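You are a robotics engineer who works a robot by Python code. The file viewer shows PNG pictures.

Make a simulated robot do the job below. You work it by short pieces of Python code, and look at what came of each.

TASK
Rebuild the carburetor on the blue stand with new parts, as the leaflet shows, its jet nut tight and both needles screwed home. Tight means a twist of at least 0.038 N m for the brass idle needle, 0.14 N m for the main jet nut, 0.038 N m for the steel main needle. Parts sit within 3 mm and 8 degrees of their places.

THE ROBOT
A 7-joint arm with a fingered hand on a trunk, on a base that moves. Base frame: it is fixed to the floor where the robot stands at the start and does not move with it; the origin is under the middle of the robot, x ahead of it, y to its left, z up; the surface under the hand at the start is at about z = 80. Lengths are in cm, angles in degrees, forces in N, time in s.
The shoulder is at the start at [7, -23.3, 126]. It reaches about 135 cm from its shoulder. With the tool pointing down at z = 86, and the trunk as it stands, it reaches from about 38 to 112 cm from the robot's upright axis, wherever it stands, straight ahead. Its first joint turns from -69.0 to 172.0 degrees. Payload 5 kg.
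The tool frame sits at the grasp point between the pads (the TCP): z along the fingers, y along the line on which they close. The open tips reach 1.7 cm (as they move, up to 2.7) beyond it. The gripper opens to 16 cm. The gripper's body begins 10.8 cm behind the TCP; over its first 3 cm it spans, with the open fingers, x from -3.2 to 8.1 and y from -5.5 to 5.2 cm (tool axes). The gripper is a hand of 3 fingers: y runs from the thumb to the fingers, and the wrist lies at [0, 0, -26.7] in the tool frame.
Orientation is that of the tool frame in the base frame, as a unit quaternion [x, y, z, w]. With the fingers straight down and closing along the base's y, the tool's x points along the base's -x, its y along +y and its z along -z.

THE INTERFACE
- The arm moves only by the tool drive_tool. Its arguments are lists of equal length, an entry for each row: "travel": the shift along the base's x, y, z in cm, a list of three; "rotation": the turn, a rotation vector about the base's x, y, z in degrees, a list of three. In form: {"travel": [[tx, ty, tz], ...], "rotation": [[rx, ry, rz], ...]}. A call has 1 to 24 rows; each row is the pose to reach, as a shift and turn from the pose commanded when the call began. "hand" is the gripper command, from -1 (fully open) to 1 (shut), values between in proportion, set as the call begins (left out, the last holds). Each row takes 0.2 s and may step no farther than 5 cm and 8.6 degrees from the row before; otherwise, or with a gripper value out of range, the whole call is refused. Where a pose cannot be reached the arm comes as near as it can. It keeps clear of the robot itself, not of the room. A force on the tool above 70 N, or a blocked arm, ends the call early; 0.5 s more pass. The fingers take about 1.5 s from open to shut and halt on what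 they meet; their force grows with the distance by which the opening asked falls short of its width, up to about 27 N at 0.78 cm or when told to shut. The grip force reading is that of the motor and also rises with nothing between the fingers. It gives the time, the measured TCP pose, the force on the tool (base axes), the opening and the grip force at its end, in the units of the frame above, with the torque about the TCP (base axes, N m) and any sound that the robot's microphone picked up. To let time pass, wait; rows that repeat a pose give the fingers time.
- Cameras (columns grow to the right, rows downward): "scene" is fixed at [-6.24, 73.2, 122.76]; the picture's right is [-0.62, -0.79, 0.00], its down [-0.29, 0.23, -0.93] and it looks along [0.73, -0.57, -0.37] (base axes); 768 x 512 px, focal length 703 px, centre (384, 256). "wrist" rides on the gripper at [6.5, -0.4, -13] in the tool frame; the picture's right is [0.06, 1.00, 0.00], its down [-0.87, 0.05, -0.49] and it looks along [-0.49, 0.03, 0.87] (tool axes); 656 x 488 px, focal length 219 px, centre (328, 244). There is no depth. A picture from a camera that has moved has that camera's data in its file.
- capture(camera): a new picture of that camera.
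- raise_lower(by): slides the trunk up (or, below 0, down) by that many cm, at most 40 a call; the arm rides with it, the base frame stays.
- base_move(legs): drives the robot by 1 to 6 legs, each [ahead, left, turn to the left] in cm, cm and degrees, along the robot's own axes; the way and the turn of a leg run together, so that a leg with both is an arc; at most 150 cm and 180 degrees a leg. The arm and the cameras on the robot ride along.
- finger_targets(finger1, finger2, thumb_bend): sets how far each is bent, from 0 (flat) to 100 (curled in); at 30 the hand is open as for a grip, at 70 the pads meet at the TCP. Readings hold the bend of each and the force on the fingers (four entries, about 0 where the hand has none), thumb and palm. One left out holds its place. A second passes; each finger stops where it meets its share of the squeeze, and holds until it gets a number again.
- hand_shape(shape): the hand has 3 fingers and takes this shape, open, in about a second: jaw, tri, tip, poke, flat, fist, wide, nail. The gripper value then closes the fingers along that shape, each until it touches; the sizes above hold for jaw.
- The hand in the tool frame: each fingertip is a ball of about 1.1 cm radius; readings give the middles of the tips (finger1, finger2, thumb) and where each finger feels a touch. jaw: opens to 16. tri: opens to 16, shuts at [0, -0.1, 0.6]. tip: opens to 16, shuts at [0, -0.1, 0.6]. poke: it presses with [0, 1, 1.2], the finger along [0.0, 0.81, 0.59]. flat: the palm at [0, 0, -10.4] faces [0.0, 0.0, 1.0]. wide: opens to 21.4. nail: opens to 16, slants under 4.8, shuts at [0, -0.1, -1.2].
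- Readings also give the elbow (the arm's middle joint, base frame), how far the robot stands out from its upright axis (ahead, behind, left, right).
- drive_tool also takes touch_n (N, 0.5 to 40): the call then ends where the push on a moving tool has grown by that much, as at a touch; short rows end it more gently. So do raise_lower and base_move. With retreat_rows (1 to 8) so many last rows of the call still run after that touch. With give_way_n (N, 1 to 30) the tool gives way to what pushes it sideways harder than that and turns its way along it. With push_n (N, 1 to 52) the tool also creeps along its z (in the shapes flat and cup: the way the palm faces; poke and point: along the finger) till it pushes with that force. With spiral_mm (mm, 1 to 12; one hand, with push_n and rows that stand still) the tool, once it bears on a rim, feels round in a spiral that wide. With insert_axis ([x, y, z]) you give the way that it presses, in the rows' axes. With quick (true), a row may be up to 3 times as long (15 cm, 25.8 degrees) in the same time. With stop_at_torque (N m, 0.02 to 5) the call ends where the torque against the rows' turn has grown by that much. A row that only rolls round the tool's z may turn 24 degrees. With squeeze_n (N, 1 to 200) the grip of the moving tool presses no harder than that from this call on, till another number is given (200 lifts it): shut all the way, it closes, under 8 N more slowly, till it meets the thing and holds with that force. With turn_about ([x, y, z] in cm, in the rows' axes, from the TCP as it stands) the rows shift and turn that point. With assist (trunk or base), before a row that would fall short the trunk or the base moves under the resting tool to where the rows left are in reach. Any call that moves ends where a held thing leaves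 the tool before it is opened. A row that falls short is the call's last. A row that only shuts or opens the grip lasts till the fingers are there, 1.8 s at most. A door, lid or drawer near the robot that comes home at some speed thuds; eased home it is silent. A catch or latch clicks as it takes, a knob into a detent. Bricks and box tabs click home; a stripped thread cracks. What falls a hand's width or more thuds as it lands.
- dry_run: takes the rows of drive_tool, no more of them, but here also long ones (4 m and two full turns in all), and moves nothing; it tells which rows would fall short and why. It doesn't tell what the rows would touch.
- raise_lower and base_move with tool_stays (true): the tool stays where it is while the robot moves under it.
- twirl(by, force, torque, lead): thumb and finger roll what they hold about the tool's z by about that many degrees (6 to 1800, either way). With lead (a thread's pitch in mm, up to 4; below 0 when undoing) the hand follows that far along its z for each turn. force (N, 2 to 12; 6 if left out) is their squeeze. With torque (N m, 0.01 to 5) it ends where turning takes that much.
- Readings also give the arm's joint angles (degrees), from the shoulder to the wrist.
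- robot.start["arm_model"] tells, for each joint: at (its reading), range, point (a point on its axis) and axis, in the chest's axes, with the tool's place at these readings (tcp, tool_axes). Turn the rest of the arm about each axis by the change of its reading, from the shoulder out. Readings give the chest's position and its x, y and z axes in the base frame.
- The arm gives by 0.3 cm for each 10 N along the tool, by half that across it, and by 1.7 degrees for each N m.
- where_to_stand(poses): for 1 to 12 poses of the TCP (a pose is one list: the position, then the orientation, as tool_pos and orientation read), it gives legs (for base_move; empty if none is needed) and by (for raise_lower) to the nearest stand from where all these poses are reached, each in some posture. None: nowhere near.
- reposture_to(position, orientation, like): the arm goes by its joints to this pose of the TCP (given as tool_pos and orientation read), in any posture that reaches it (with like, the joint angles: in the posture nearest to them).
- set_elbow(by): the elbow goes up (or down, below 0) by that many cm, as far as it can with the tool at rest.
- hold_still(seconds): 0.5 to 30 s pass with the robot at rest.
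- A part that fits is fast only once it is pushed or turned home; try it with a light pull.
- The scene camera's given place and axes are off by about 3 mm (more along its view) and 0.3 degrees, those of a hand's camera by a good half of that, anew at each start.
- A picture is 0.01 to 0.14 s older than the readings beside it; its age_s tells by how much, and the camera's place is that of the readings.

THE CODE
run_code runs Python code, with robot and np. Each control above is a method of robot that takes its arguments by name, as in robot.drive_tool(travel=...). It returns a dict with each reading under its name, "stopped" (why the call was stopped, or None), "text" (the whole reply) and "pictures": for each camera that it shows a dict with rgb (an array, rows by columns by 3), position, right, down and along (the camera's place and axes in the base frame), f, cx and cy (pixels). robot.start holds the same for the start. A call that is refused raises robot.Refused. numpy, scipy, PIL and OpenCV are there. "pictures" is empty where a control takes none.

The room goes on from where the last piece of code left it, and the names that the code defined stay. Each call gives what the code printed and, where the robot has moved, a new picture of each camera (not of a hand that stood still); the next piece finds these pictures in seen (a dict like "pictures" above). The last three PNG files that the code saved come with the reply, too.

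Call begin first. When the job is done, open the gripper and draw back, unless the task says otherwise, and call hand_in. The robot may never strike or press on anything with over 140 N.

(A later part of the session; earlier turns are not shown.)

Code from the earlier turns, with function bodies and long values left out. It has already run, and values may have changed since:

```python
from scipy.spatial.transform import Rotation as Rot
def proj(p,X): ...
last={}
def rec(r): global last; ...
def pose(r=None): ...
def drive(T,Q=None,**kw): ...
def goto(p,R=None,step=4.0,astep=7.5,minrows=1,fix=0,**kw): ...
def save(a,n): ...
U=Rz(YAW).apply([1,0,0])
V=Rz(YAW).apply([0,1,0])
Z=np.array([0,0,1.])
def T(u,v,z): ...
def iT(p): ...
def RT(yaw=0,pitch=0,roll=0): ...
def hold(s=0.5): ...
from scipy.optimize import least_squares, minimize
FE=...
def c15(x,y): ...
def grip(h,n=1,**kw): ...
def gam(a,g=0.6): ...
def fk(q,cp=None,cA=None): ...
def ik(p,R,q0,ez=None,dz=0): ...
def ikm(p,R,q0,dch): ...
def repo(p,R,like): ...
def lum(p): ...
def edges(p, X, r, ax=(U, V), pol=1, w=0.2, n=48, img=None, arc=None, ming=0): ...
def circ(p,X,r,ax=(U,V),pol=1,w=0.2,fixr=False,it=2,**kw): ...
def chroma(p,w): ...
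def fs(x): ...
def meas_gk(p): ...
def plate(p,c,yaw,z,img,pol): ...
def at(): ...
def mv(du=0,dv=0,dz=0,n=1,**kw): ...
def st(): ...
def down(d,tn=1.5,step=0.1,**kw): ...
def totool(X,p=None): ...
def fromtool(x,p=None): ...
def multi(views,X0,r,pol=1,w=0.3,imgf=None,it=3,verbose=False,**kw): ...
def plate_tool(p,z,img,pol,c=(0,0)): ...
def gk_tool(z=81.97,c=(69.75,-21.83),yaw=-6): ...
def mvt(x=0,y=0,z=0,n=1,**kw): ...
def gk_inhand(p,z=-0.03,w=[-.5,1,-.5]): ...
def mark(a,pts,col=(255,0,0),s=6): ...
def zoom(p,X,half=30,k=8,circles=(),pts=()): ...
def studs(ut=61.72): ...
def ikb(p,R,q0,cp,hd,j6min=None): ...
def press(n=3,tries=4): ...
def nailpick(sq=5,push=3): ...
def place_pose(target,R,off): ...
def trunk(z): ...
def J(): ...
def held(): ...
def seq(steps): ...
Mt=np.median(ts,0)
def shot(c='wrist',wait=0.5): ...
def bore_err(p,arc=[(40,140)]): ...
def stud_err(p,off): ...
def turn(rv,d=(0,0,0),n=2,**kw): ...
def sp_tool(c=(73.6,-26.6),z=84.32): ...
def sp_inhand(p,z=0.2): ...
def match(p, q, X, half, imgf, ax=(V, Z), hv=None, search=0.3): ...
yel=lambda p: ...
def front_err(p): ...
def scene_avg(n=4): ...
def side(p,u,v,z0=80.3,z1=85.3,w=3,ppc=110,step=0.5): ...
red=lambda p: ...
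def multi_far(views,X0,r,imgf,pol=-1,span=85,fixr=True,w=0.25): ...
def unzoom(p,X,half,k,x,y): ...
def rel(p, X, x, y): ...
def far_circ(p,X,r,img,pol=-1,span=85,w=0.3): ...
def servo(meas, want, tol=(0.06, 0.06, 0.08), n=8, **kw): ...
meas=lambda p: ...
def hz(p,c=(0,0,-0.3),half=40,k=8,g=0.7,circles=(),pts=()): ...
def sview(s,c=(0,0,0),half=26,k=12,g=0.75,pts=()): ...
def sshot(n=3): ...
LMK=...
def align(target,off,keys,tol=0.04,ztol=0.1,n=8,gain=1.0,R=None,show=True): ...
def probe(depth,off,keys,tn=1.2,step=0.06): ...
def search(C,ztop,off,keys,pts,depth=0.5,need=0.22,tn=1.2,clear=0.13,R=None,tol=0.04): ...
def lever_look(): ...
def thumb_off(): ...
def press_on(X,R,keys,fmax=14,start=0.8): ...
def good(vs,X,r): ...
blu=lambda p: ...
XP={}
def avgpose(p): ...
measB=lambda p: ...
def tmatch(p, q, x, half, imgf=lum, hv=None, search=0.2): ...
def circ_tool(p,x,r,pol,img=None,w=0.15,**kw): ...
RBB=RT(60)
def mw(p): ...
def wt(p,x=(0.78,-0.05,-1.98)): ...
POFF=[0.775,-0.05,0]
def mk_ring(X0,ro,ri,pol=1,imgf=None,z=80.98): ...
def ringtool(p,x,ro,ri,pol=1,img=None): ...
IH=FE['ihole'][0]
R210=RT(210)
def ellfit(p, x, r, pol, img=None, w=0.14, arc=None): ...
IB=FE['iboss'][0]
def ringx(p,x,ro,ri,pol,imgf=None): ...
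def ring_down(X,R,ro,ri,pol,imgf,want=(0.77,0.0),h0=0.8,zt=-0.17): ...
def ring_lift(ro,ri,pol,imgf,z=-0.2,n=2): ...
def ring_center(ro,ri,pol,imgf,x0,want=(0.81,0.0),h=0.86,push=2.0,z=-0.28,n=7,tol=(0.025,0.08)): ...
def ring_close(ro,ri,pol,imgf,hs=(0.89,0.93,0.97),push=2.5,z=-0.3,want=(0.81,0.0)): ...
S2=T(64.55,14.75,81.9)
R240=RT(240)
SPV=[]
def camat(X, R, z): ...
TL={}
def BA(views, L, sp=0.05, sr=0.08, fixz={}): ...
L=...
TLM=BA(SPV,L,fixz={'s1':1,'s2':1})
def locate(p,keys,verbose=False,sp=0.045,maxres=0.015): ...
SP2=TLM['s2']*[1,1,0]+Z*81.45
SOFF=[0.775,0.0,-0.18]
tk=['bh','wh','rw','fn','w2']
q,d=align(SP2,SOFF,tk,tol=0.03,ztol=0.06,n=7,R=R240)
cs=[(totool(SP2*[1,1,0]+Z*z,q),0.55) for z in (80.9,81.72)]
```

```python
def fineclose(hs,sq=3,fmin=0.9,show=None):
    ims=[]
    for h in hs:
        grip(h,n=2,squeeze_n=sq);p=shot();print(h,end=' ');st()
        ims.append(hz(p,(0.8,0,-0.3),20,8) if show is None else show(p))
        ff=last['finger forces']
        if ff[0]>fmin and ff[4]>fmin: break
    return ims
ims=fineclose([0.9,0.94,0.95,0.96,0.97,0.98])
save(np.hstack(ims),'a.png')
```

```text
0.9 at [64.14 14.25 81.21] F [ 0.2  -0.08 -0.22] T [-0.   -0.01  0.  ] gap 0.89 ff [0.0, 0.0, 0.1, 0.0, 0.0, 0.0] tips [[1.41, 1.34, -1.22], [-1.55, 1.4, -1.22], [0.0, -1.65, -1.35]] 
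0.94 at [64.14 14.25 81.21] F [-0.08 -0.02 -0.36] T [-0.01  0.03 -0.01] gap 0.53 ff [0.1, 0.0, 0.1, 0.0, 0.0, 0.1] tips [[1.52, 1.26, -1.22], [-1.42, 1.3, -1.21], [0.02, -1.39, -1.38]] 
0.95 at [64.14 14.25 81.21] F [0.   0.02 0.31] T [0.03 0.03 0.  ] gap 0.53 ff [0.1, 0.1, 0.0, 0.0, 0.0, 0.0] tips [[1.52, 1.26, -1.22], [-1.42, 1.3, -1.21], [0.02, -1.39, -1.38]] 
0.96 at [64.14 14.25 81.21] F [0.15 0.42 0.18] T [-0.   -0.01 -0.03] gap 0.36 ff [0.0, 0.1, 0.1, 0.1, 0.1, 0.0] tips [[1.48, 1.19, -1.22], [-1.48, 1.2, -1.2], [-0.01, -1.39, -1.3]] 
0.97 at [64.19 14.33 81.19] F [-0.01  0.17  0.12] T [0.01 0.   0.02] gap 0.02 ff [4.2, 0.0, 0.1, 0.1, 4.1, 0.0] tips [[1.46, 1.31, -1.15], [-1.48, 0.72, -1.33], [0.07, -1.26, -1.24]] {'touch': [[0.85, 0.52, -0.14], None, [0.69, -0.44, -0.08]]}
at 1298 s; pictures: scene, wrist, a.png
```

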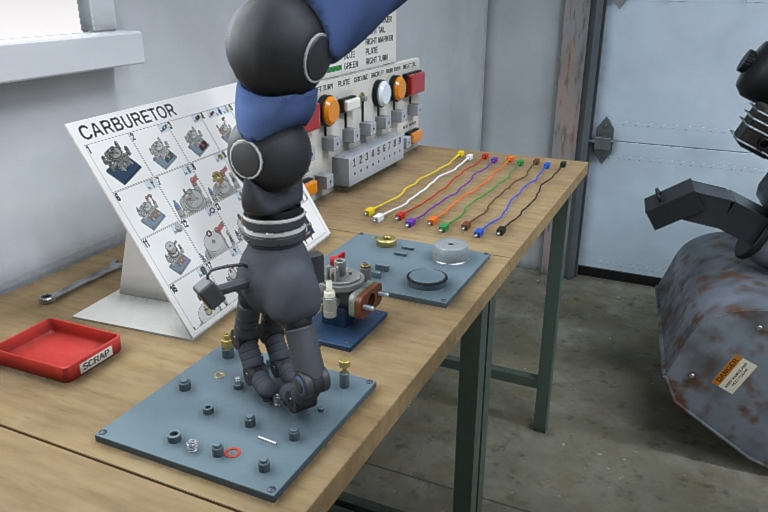

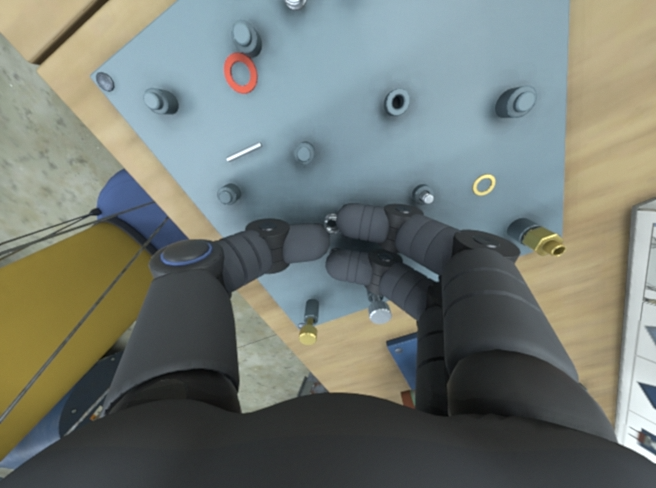

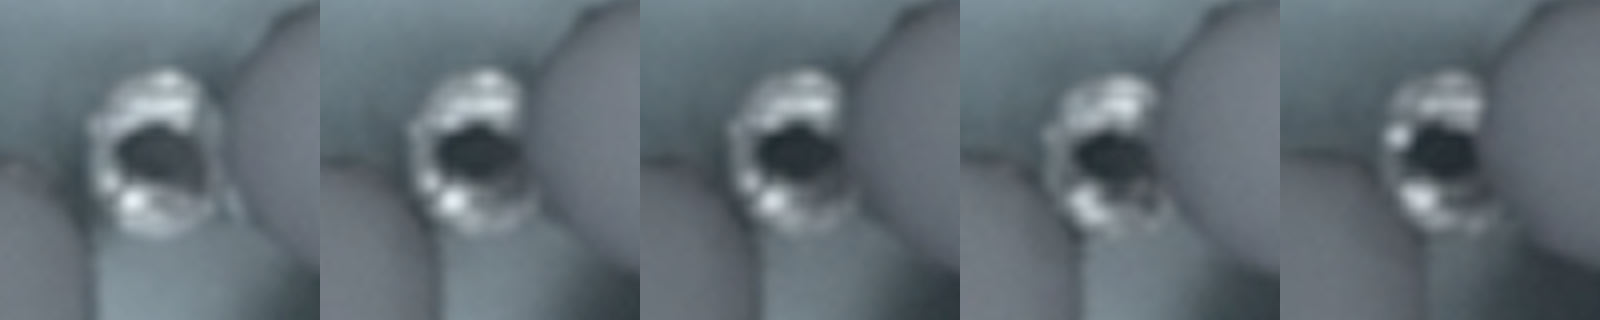

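```python
ims=[]
hold(2);st()
for k in range(3):
    r=drive([Z*0.1*(i+1) for i in range(4)]);p=shot();print(r['stopped']);st()
    ims.append(hz(p,(0.8,0,0),20,12,circles=[((0.78,0.05,0.37),0.55),((0.78,0.05,-0.45),0.55)]))
    if r['stopped']: break
save(np.hstack(ims),'a.png')
```

```text
at [64.19 14.33 81.19] F [-0.14  0.12  0.34] T [-0.03  0.01  0.02] gap 0.02 ff [4.2, 0.1, 0.1, 0.0, 4.3, 0.1] tips [[1.46, 1.31, -1.15], [-1.48, 0.72, -1.33], [0.07, -1.26, -1.24]] {'touch': [[0.88, 0.59, -0.11], None, [0.7, -0.43, -0.12]]}
None
at [64.09 14.22 81.52] F [0.02 0.06 0.5 ] T [ 0.02 -0.   -0.01] gap 0.02 ff [4.0, 0.1, 0.0, 0.0, 4.1, 0.1] tips [[1.46, 1.31, -1.15], [-1.48, 0.72, -1.33], [0.07, -1.26, -1.24]] {'touch': [[0.88, 0.56, -0.24], None, [0.66, -0.4, -0.13]]}
None
at [64.1  14.13 82.19] F [0.1  0.02 0.05] T [ 0.04 -0.    0.01] gap 0.02 ff [4.1, 0.0, 0.0, 0.0, 4.1, 0.1] tips [[1.46, 1.31, -1.15], [-1.48, 0.72, -1.33], [0.07, -1.26, -1.24]] {'touch': [[0.89, 0.57, -0.17], None, [0.66, -0.34, -0.1]]}
None
at [64.21 14.1  82.46] F [0.13 0.34 0.19] T [-0.01 -0.02 -0.01] gap 0.02 ff [4.2, 0.0, 0.0, 0.0, 4.1, 0.1] tips [[1.52, 1.24, -1.09], [-1.48, 0.72, -1.33], [0.05, -1.32, -1.21]] {'touch': [[0.9, 0.47, -0.13], None, [0.67, -0.49, -0.07]]}
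at 1304 s; pictures: scene, wrist, a.png
```

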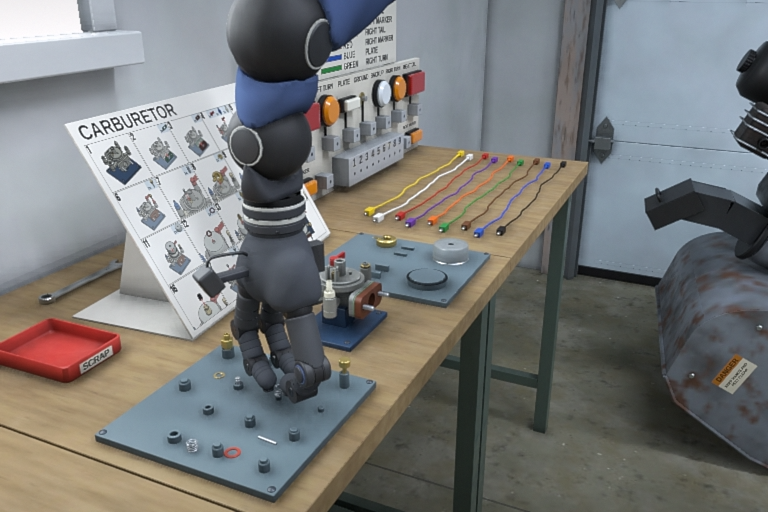

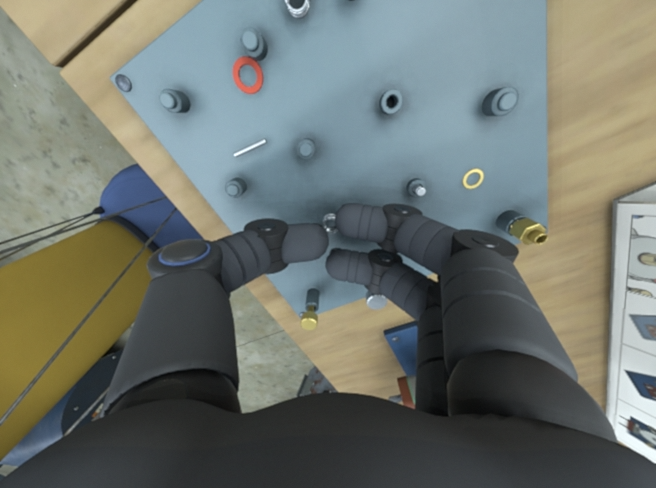

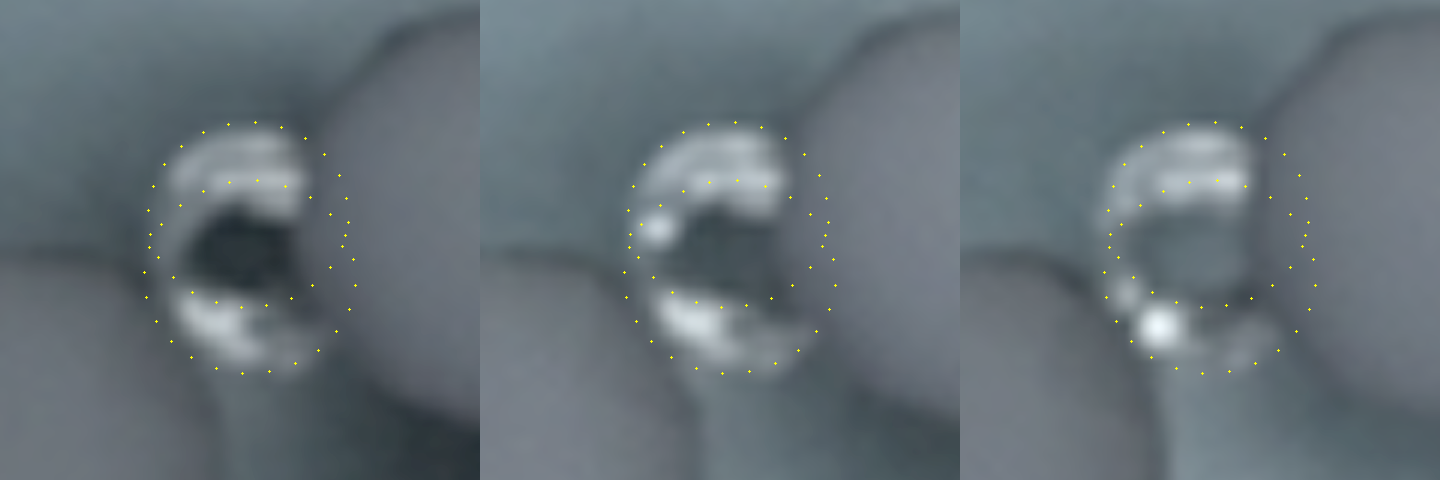

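```python
SOF=[0.78,0.0,0.37]
mv(dz=10.5,n=12)
r=goto(place_pose(IH+Z*4.5,R210,SOF),R210,step=1.2,astep=2.5);st()
p0=shot()
r=goto(place_pose(IH+Z*1.2,R210,SOF),R210,step=0.5,touch_n=2);st()
keys=['tube','seat']
q,d=align(IH+Z*0.25,SOF,keys,tol=0.04,ztol=0.07,n=5,R=R210)
cs=[((0.78,0.0,0.37),0.55),((0.78,0.0,-0.45),0.55)]
save(np.hstack([hz(p0,(0.8,0,0),20,14,circles=cs),hz(q,(0.8,0,0),20,14),hz(q,(0.8,0,0),20,14,circles=[(totool(IH,q),0.28),(totool(IH-Z*0.2,q),0.63)])]),'a.png')
```

```text
at [ 65.95 -10.42  92.28] F [ 0.63 -0.09  0.  ] T [ 0.01 -0.   -0.03] gap 0.02 ff [4.2, 0.0, 0.0, 0.1, 4.1, 0.1] tips [[1.52, 1.24, -1.09], [-1.48, 0.72, -1.33], [0.05, -1.32, -1.21]] {'touch': [[0.79, 0.44, -0.17], None, [0.73, -0.49, -0.13]]}
at [ 65.99 -10.38  89.08] F [ 1.03  0.26 -0.2 ] T [0.   0.02 0.01] gap 0.02 ff [4.2, 0.0, 0.0, 0.1, 4.0, 0.1] tips [[1.52, 1.24, -1.09], [-1.48, 0.72, -1.33], [0.05, -1.32, -1.21]] {'touch': [[0.86, 0.43, -0.19], None, [0.66, -0.52, -0.08]]}
  err [0.077, -0.095, -0.96] 2
  err [0.004, -0.042, -0.002] 2
  err [-0.023, 0.01, 0.017] 2
at 1317 s; pictures: scene, wrist, a.png
```

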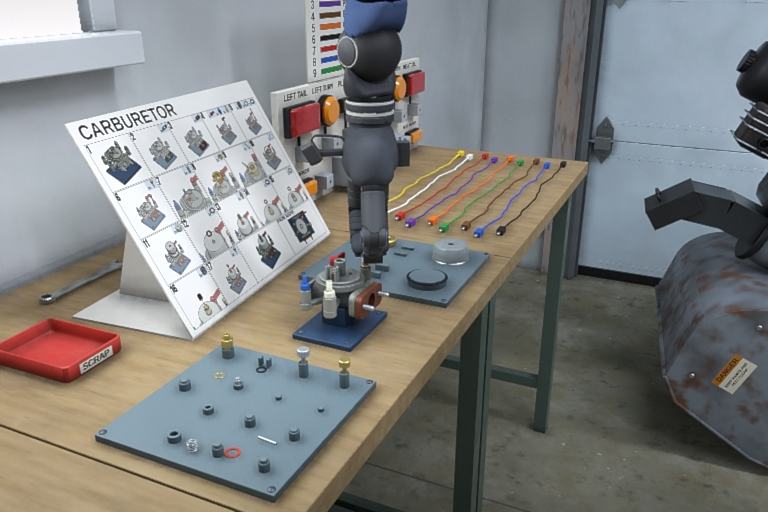

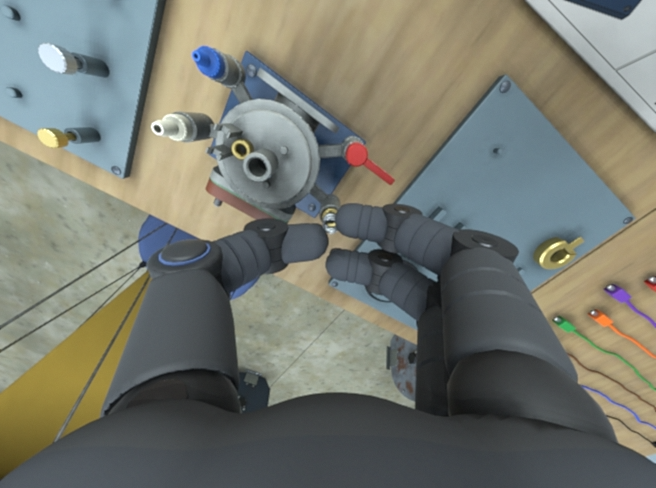

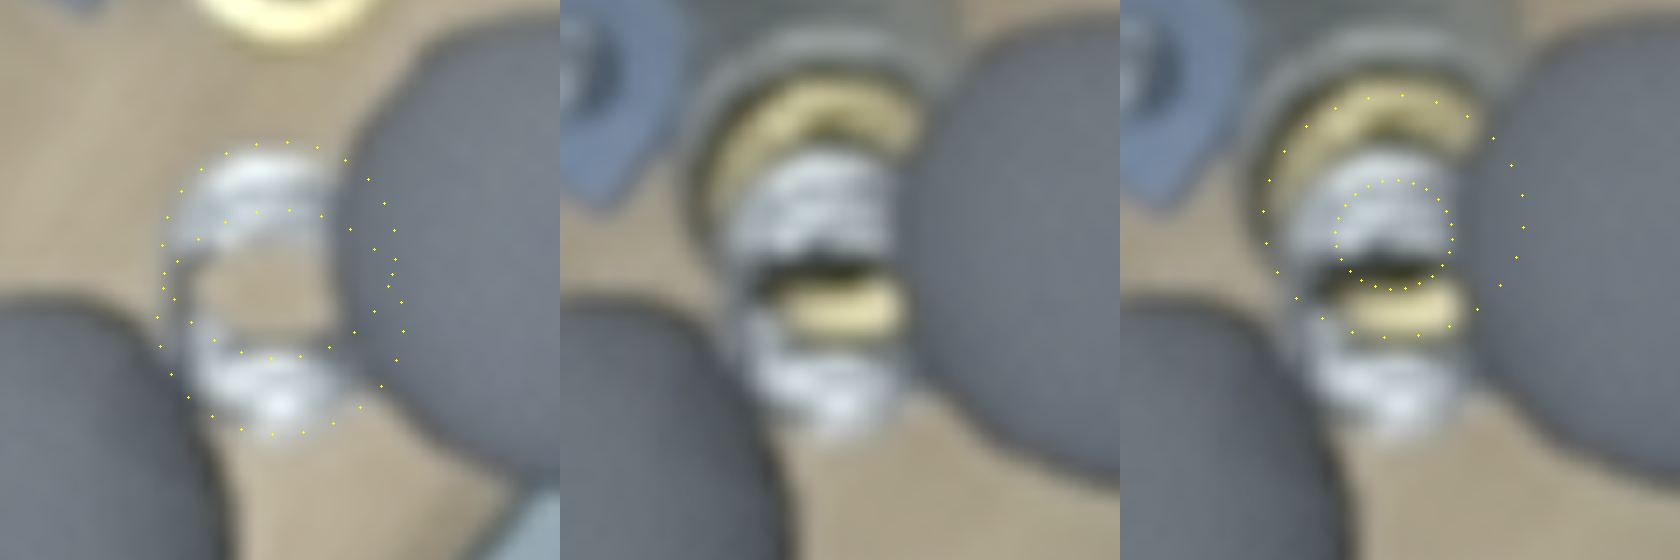

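```python
SOF=[0.77,-0.01,0.37]
q,X=probe(0.7,SOF,keys,tn=1.0,step=0.05);st()
s=sshot()
save(np.hstack([hz(q,(0.8,0,0),20,14),hz(q,(0.8,0,0),20,14,circles=[(totool(IH,q),0.28),(totool(IH-Z*0.2,q),0.63)]),gam(zoom(s,IB+Z*0.6,20,14),0.7)]),'a.png')
```

```text
probe TOUCH [66.687, -10.133, 87.31] F [-0.48  0.23 -0.47] ff [4.0, 0.1, 0.1, 0.0, 4.6, 0.0]
at [ 66.12 -10.52  87.65] F [-0.48  0.23 -0.47] T [-0.01  0.02  0.  ] gap 0.02 ff [4.0, 0.1, 0.1, 0.0, 4.6, 0.0] tips [[1.52, 1.24, -1.09], [-1.48, 0.72, -1.33], [0.05, -1.32, -1.21]] {'touch': [[0.82, 0.53, -0.22], None, [0.77, -0.52, -0.09]]}
at 1321 s; pictures: scene, wrist, a.png
```

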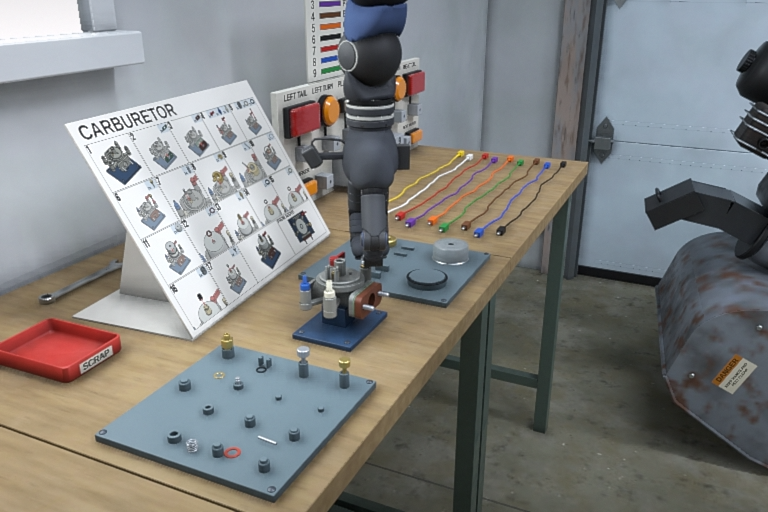

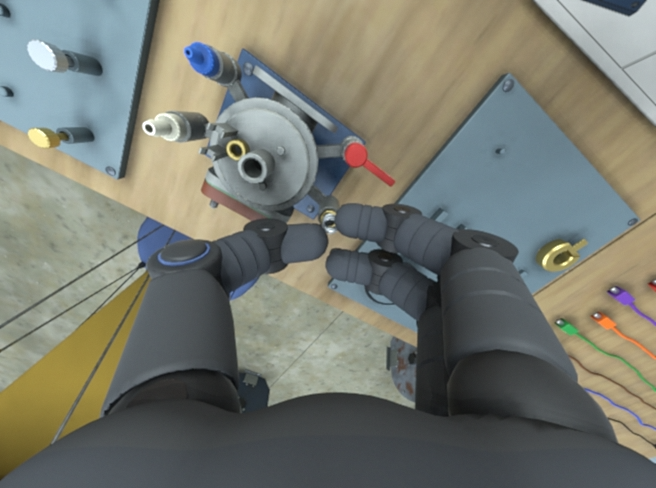

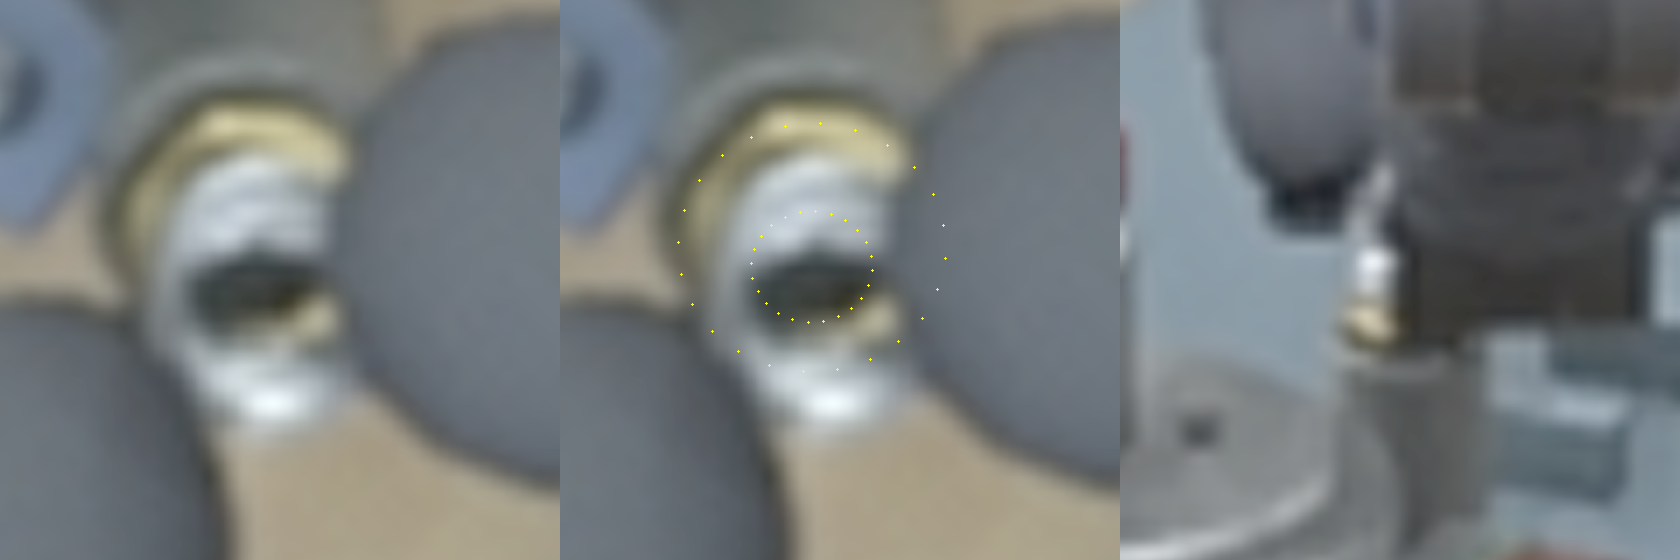

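```python
mv(-0.03,0.08,0)
q,X=probe(0.25,SOF,keys,tn=1.0,step=0.04);st()
s=sshot()
save(np.hstack([hz(q,(0.8,0,0),20,14),hz(q,(0.8,0,0),20,14,circles=[(totool(IH,q),0.28),(totool(IH-Z*0.2,q),0.63)]),gam(zoom(s,IB+Z*0.6,20,14),0.7)]),'a.png')
```

```text
probe TOUCH [66.628, -10.022, 87.24] F [ 1.12 -1.21 -0.28] ff [5.2, 0.0, 0.0, 0.0, 3.4, 0.0]
at [ 66.09 -10.35  87.54] F [ 1.12 -1.21 -0.28] T [-0.02  0.01  0.01] gap 0.02 ff [5.2, 0.0, 0.0, 0.0, 3.4, 0.0] tips [[1.52, 1.24, -1.09], [-1.48, 0.72, -1.33], [0.05, -1.32, -1.21]] {'touch': [[0.82, 0.44, -0.21], None, [0.65, -0.56, -0.21]]}
at 1324 s; pictures: scene, wrist, a.png
```

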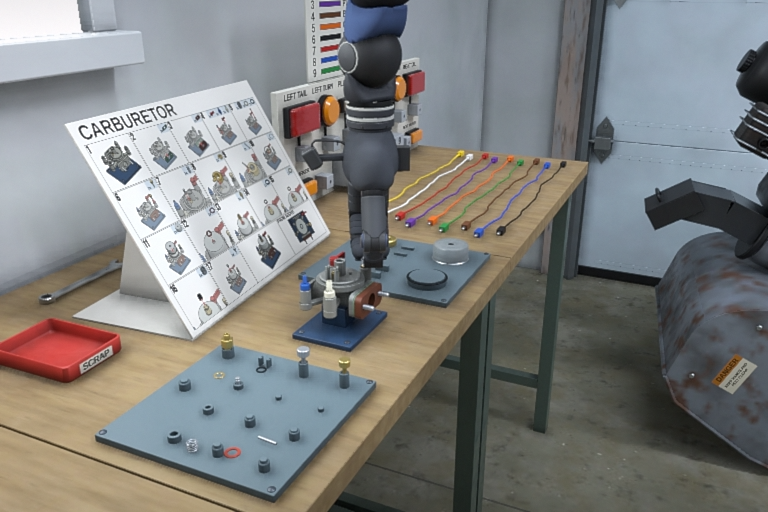

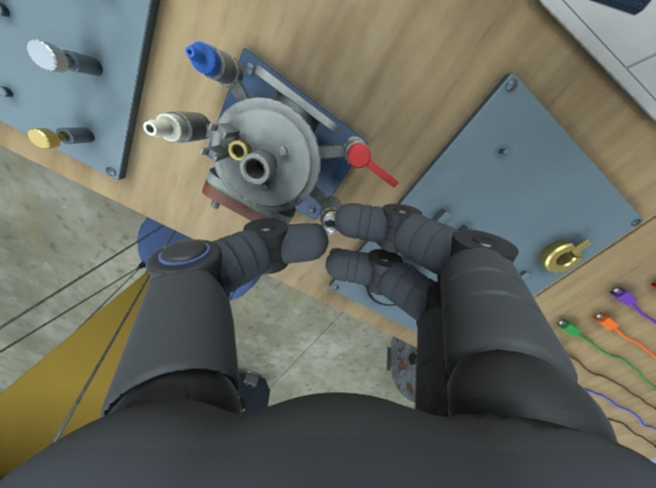

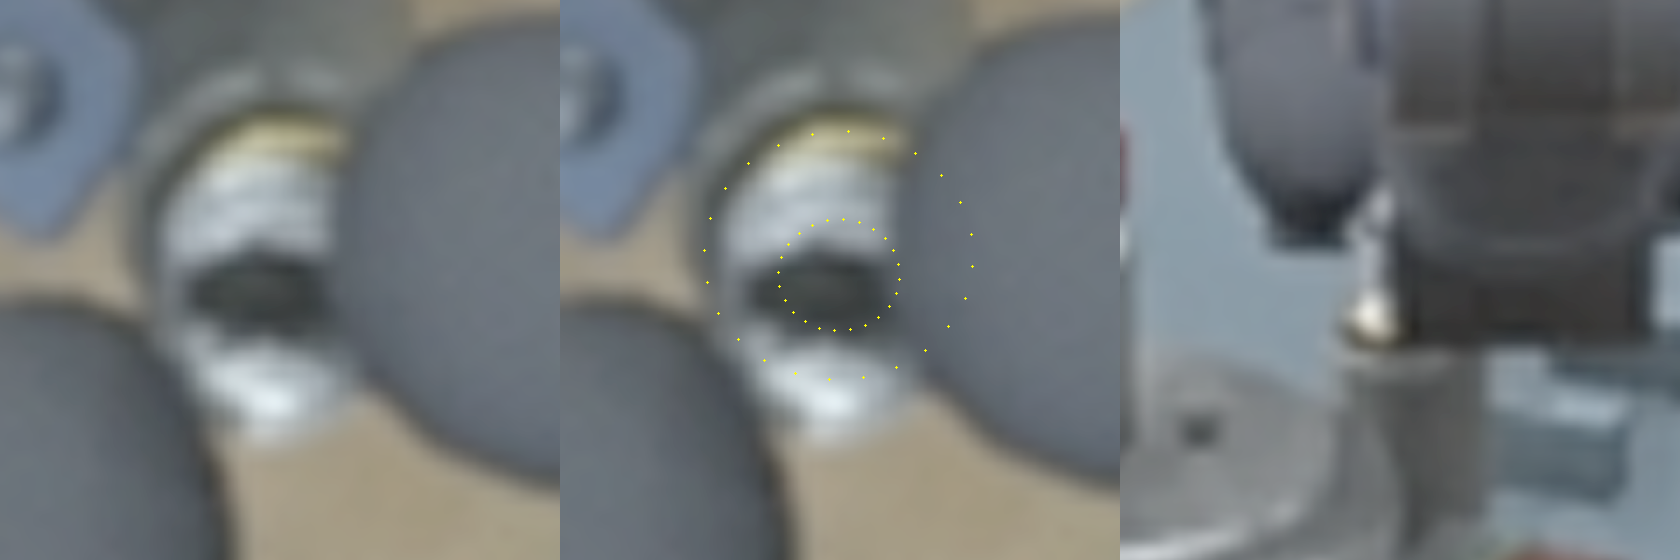

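```python
def relax(n=5,fmax=0.6,dz=0):
    for i in range(n):
        hold(0.7);f=iT(last['mean force']);ff=last['finger forces'];print('   relax',f,ff)
        if np.hypot(f[0],f[1])<fmax: return True
        d=np.clip(np.array([f[0],f[1]])*0.03,-0.06,0.06);mv(d[0],d[1],dz)
    return False
relax()
grip(0.9,n=3);st();grip(0.8,n=2)
mv(dz=2.5,n=8)
q=locate(shot(),['tube','seat']);s=sshot()
cs=[(IH-Z*0.2,0.53),(IH+Z*0.62,0.53)]
save(np.hstack([gam(zoom(q,IB+Z*0.7,20,14,circles=cs),.8),gam(zoom(s,IB+Z*0.6,20,14),0.7)]),'a.png')
```

```text
relax [ 0.97 -1.31 -0.26] [5.1, 0.0, 0.0, 0.0, 3.3, 0.1]
   relax [-0.41 -0.98  1.17] [4.6, 0.0, 0.1, 0.1, 4.6, 0.0]
   relax [-0.14  0.26  1.41] [4.7, 0.0, 0.0, 0.0, 4.9, 0.0]
at [ 65.99 -10.44  87.45] F [-0.29 -0.03  0.27] T [-0.03  0.01 -0.01] gap 0.84 ff [0.0, 0.1, 0.0, 0.0, 0.0, 0.1] tips [[1.53, 1.52, -1.24], [-1.5, 1.45, -1.18], [0.05, -1.58, -1.37]]
at 1333 s; pictures: scene, wrist, a.png
```

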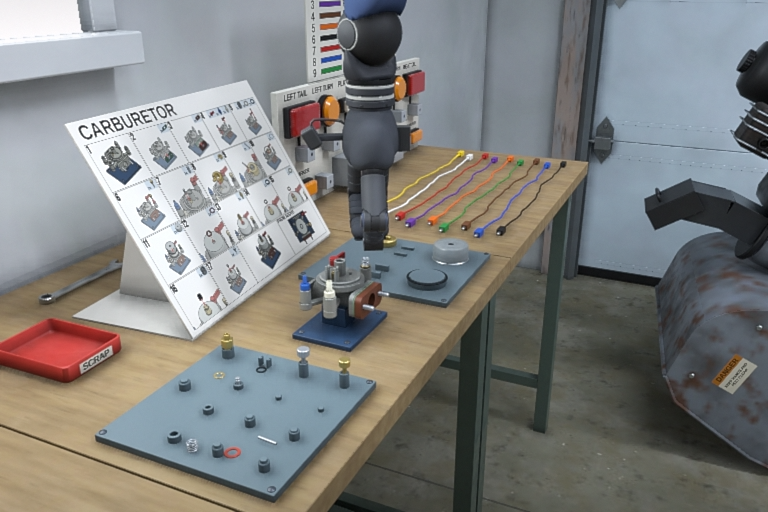

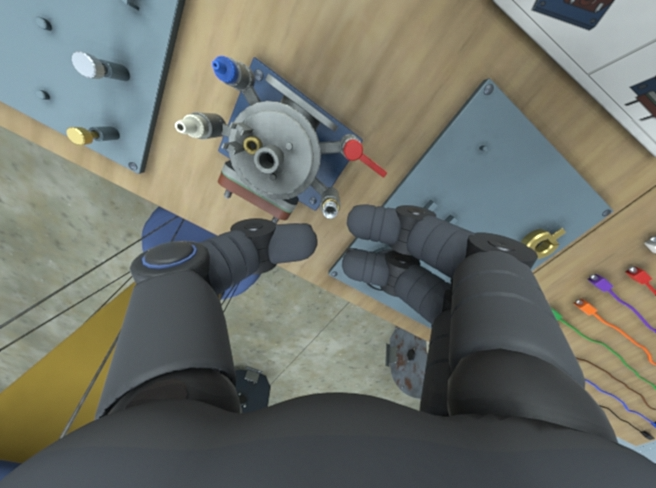

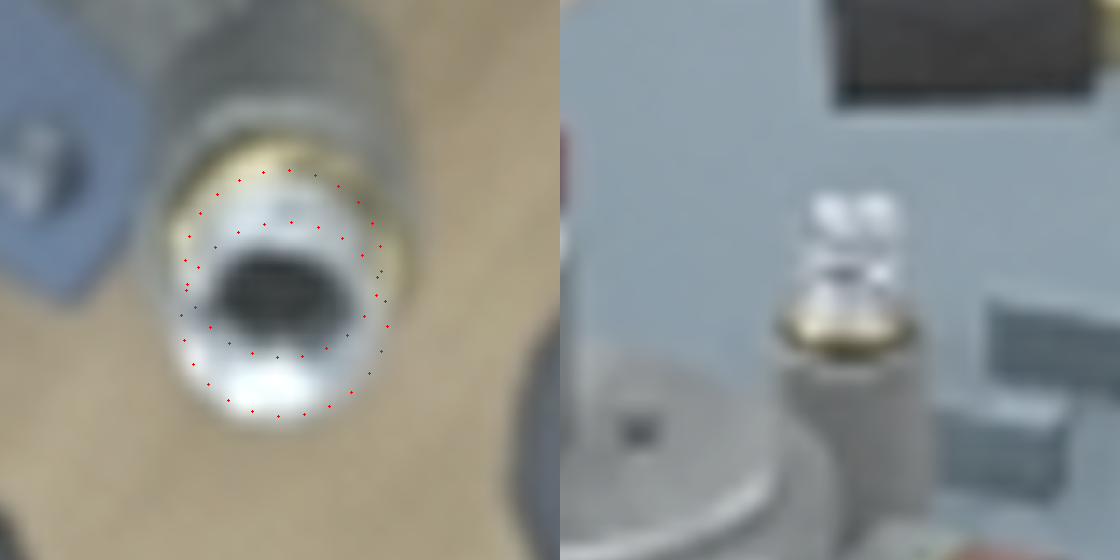

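```python
mv(dz=6,n=3)
BN=XP['brass']
R90=RT(90)
goto(T(61,6,96),RT(150),step=3);goto(T(60,9.7,94),R90,step=3);J()
p0,R0=pose();grip(0.9,n=2,squeeze_n=4)
try:
    r=robot.twirl(by=40,force=4);rec(r) if 'rec' in globals() else None
    print(r['text'])
except robot.Refused as e: print('refused',e)
p1,R1=pose();print(iT(p1-p0),(R1*R0.inv()).as_rotvec(degrees=True))
print(robot.start['arm_model'])
```

```text
J [112.2, 22.4, -111.5, 111.9, -70.4, 14.0, -2.2] chest z 124.09 elbow [ 49.   -29.77 143.2 ] at [60.17 10.   94.1 ] None
time: 1342.5
tool_pos: [49.09, 36.23, 94.09]
orientation: [0.855, -0.519, -0.002, -0.002]
wrist_force: [-0.1, 0.7, -0.6]
mean force: [0.11, -0.04, 0.0]
torque: [0.01, -0.02, 0.01]
finger_gap: 0.0
gripper_force: 4.1
shape: nail
bend: [76.0, 76.0, 85.0]
finger forces: [0.0, 0.1, 0.1, 0.1, 0.0, 0.1]
fingertips: [[1.47, 0.67, -1.22], [-1.49, 0.62, -1.2], [0.01, -0.83, -1.41]]
joint angles: [112.2, 22.4, -111.5, 111.9, -70.4, 14.0, -2.3]
elbow: [57.17, -4.28, 143.2]
trunk travel left (down, up): [-63.2, 30.8]
robot x, y, heading: [-12.72, 7.12, 26.8]
stands out: [76.0, 28.0, 28.0, 50.5]
chest position: [-11.83, 6.99, 124.09]
chest axes: [[0.8919, 0.4523, -0.0047], [-0.4523, 0.8919, 0.0027], [0.0054, -0.0002, 1.0]]
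fingers rolled: 0.0
strokes: 0
stopped: the jaws are shut, and hold nothing
[ 0.02 -0.01 -0.01] [ 0.1  -0.06  0.16]
{'at': [116.56, -12.41, -89.44, 100.61, -79.56, 24.24, 115.38], 'range': [[-66.0, 170.0], [-23.0, 147.0], [-147.0, 147.0], [2.0, 144.0], [-84.0, 84.0], [-115.0, 115.0], [-172.0, 172.0]], 'point': [[6.49, -14.52, 0.08], [6.49, -23.32, 0.08], [21.18, -19.7, 7.5], [54.71, -7.56, 24.47], [42.82, 32.95, 18.92], [46.37, 34.61, 10.35], [46.41, 34.61, 4.85]], 'axis': [[0.0, -1.0, 0.0], [0.4507, 0.0, -0.8927], [0.8718, 0.215, 0.4402], [-0.4488, -0.0094, 0.8936], [0.8208, 0.3911, 0.4164], [-0.4289, 0.9033, -0.0031], [0.0071, 0.0, -1.0]], 'slides': [False, False, False, False, False, False, False], 'tcp': [46.56, 34.6, -16.32], 'tool_axes': [[-1.0, -0.0003, -0.0071], [-0.0003, 1.0, 0.0], [0.0071, 0.0, -1.0]]}
at 1343 s; pictures: scene, wrist
```

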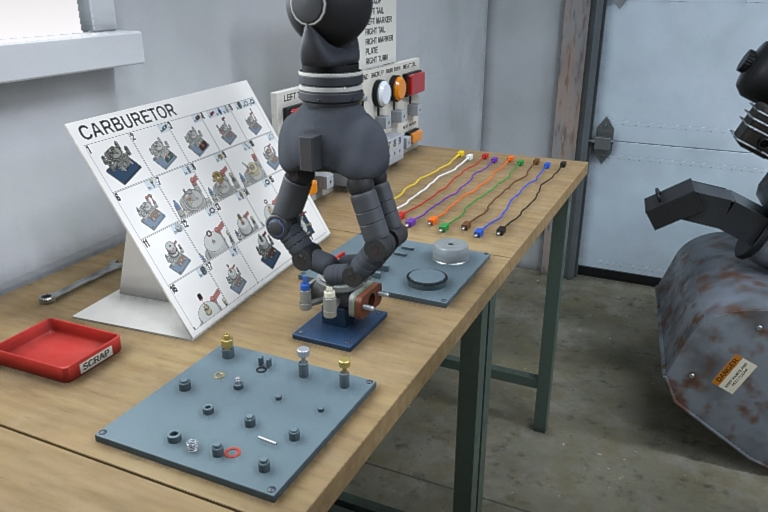

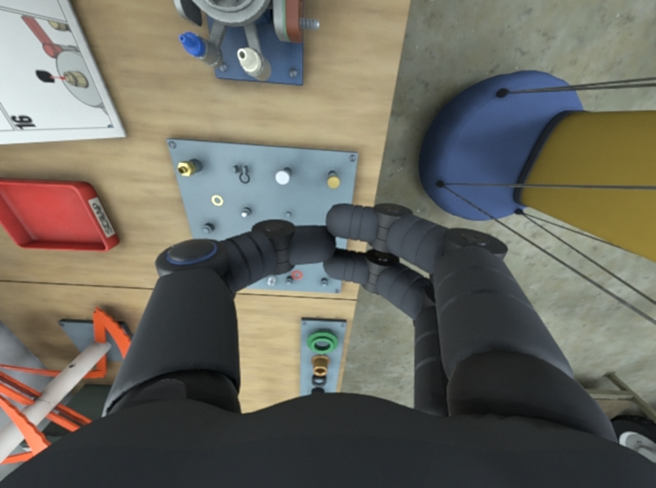

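```python
R135=RT(135);grip(0.78,n=2,squeeze_n=4)
NV=[]
for tgt,R in [(camat(BN,R90,88.5),R90),(camat(BN,R135,88),R135),(place_pose(BN+Z*2,R135,POFF),R135),(place_pose(BN+Z*0.6,R135,POFF),R135)]:
    goto(tgt,R,step=2);NV.append(avgpose(shot()))
s=sshot()
BNX,r=multi(NV,BN,0.6,pol=-1,w=0.2,imgf=yel)
save(np.hstack([zoom(p,BN-Z*0.5,22,9,circles=[(BNX,r)]) for p in NV]),'a.png')
```

```text
[59.78  8.93 84.23] r 0.62 n 4 res px 1.9
at 1354 s; pictures: scene, wrist, a.png
```

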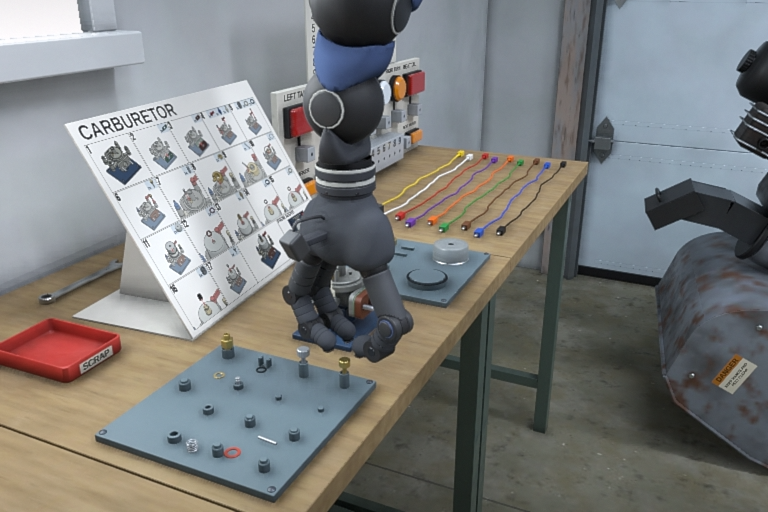

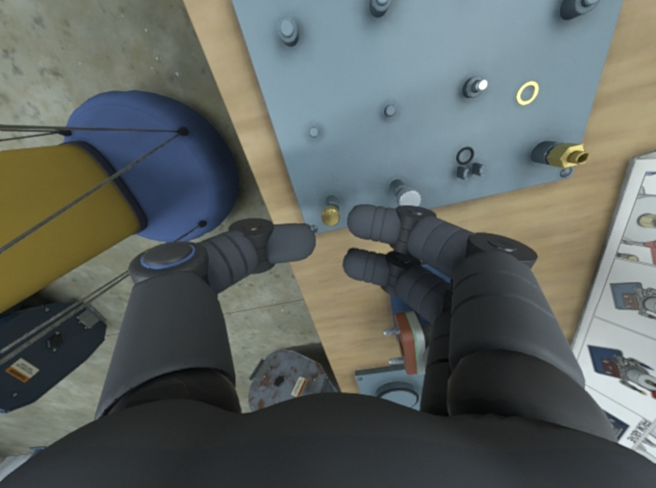

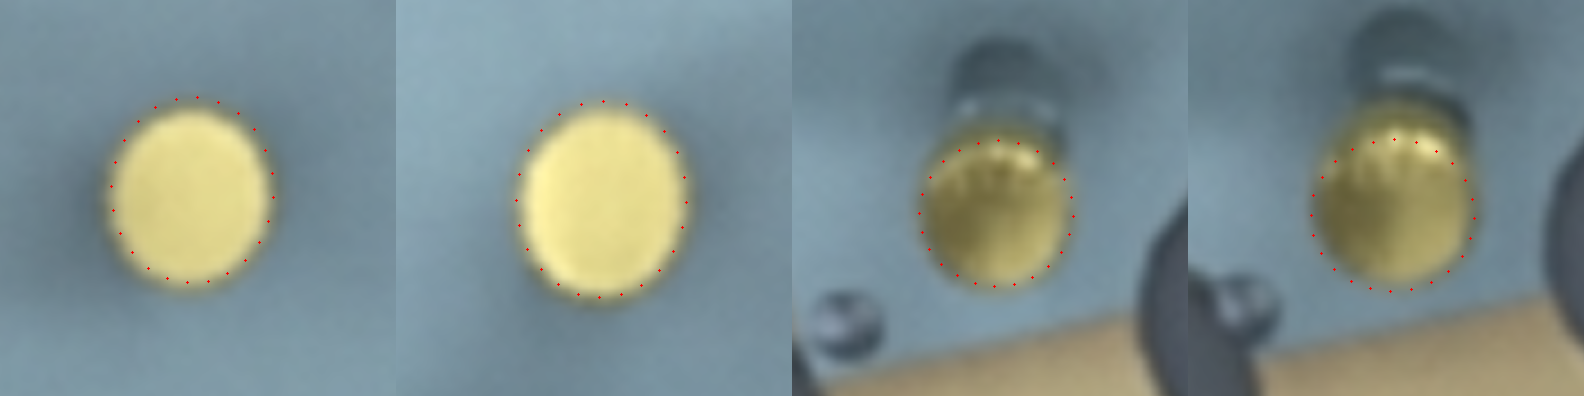

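```python
import types
used={}
def names(co):
    s=set(co.co_names)
    for c in co.co_consts:
        if isinstance(c,types.CodeType): s|=names(c)
    return s
for k_,f_ in list(globals().items()):
    if isinstance(f_,types.FunctionType) and f_.__globals__ is globals():
        for n_ in names(f_.__code__):
            if n_ in globals() and not callable(globals()[n_]) and not isinstance(globals()[n_],types.ModuleType): used.setdefault(n_,[]).append(k_)
for k_,v_ in used.items(): print(k_,type(globals()[k_]).__name__,v_[:6])
J()
```

```text
stack ndarray ['proj', 'shot', 'fixcam', 'samp', 'edges', 'sshot']
last dict ['rec', 'pose', 'brief', 'shot', 'svy', 'fk']
R0 Rotation ['Rd']
robot Robot ['drive', 'dry', 'cap', 'hold', 'repo', 'trunk']
up ndarray ['leaf']
e ndarray ['leaf']
BL ndarray ['leaf']
nrm ndarray ['leaf']
Z ndarray ['T', 'sidev', 'frontv', 'ik', 'studs', 'bore_err']
V ndarray ['T', 'top', 'inview', 'frontv', 'plate', 'zoom']
U ndarray ['T', 'top', 'inview', 'sidev', 'zoom', 'f']
YAW float ['iT', 'RT']
MR Rotation ['shot', 'sshot']
Mt ndarray ['shot', 'sshot', 'camat']
SV list ['svy', 'a14', 'observe']
SCAL ndarray ['fixcam']
CAL ndarray ['fixcam']
x tuple ['symfit', 'BA', 'ik', 'ikm', 'circ', 'ikb']
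FE dict ['observe', 'front_err', 'locate']
AM dict ['fk']
JL ndarray ['ik', 'ikm', 'm', 'ikb']
S0 dict ['fs']
sobs list ['fs']
ZB float ['studs', 'bore_err', 'stud_err']
VB float ['studs', 'bore_err', 'stud_err']
pS dict ['front_err']
Xz ndarray ['rel']
XL ndarray ['meas']
LMK dict ['locate']
PLOG list ['search']
PIN ndarray ['lever_look']
XB ndarray ['measB']
XP dict ['mw']
J [116.2, 16.9, -129.7, 113.1, -52.4, 11.5, -161.4] chest z 124.13 elbow [ 48.93 -25.1  145.98] at [59.61  8.28 85.15] None
at 1354 s; pictures: none, as the robot has not moved
```

```python
R0=Rot.from_quat([0,1,0,0])
print([np.degrees((RT(a_)*R_.inv()).magnitude()).round(3) for a_,R_ in [(90,R90),(210,R210),(60,RBB),(240,R240)]])
assert (RT(210)*R210.inv()).magnitude()<1e-6
R135=RT(135)
def yaw(R=None):
    R=pose()[1] if R is None else R
    x_=R.apply([1,0,0]);a_=np.degrees(np.arctan2(-x_@V,-x_@U));return a_ if a_>-100 else a_+360
mv(dz=4,n=2)
goto(place_pose(BN+Z*4.5,RT(195),POFF),RT(195),step=2)
goto(place_pose(BN+Z*4,R135,POFF),R135,step=2)
for dz_ in (2,0.6):
    goto(place_pose(BN+Z*dz_,R135,POFF),R135,step=1);NV.append(avgpose(shot()))
print(yaw());J()
s=sshot()
save(np.hstack([zoom(NV[-1],BN-Z*0.5,22,14,circles=[(BNX,0.6),(BNX-Z*0.65,0.6)]),gam(zoom(s,BN-Z*1,22,14,circles=[(BNX,0.6),(BNX-Z*0.65,0.6)]),0.8)]),'a.png')
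```

```text
[np.float64(0.0), np.float64(0.0), np.float64(0.0), np.float64(0.0)]
135.39432173009433
J [108.3, 20.6, -118.2, 112.2, -64.1, 7.6, -46.3] chest z 124.05 elbow [ 50.67 -28.09 139.37] at [59.3   9.46 85.04] None
at 1362 s; pictures: scene, wrist, a.png
```

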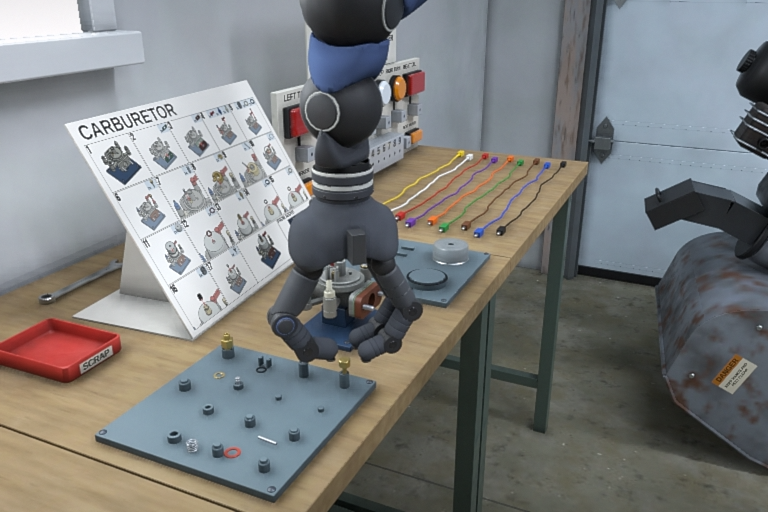

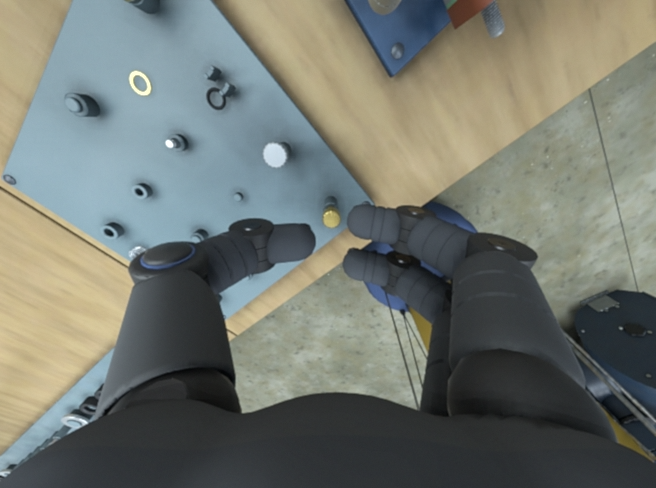

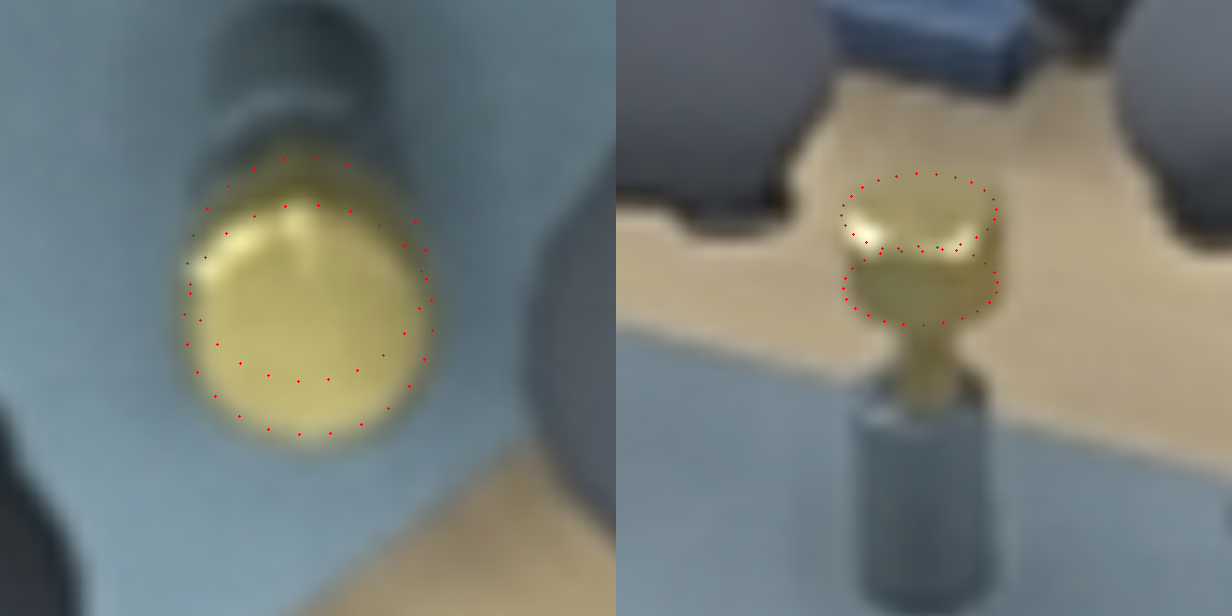

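```python
tk=['bh','fn','w2','o2','rw','wh']
for p in NV[:2]:
    q=locate(p,tk,sp=0.06);X,r,res,n=circ(q,BNX,0.6,pol=-1,w=0.2,it=3);print(iT(X).round(3),r,res,q['nlm'])
for p in NV[2:]:
    q=locate(p,tk,sp=0.06);X,r,res,n=far_circ(q,BNX,0.62,pol=-1,img=yel(q));print(iT(X).round(3),r,res,q['nlm'])
```

```text
[59.82  9.01 84.23] 0.5762240447380168 0.010558253710243326 4
[59.67  9.02 84.23] 0.5988902486987843 0.03627546662018231 1
[59.86  9.01 84.23] 0.6197695647268476 0.011658036085971008 3
[59.77  8.96 84.23] 0.6197175848030366 0.013459670145995493 3
[59.83  8.96 84.23] 0.6197964384722786 0.0018752691105666853 5
[59.8   8.97 84.23] 0.6197296635557539 0.0003046237403497614 5
at 1362 s; pictures: none, as the robot has not moved
```

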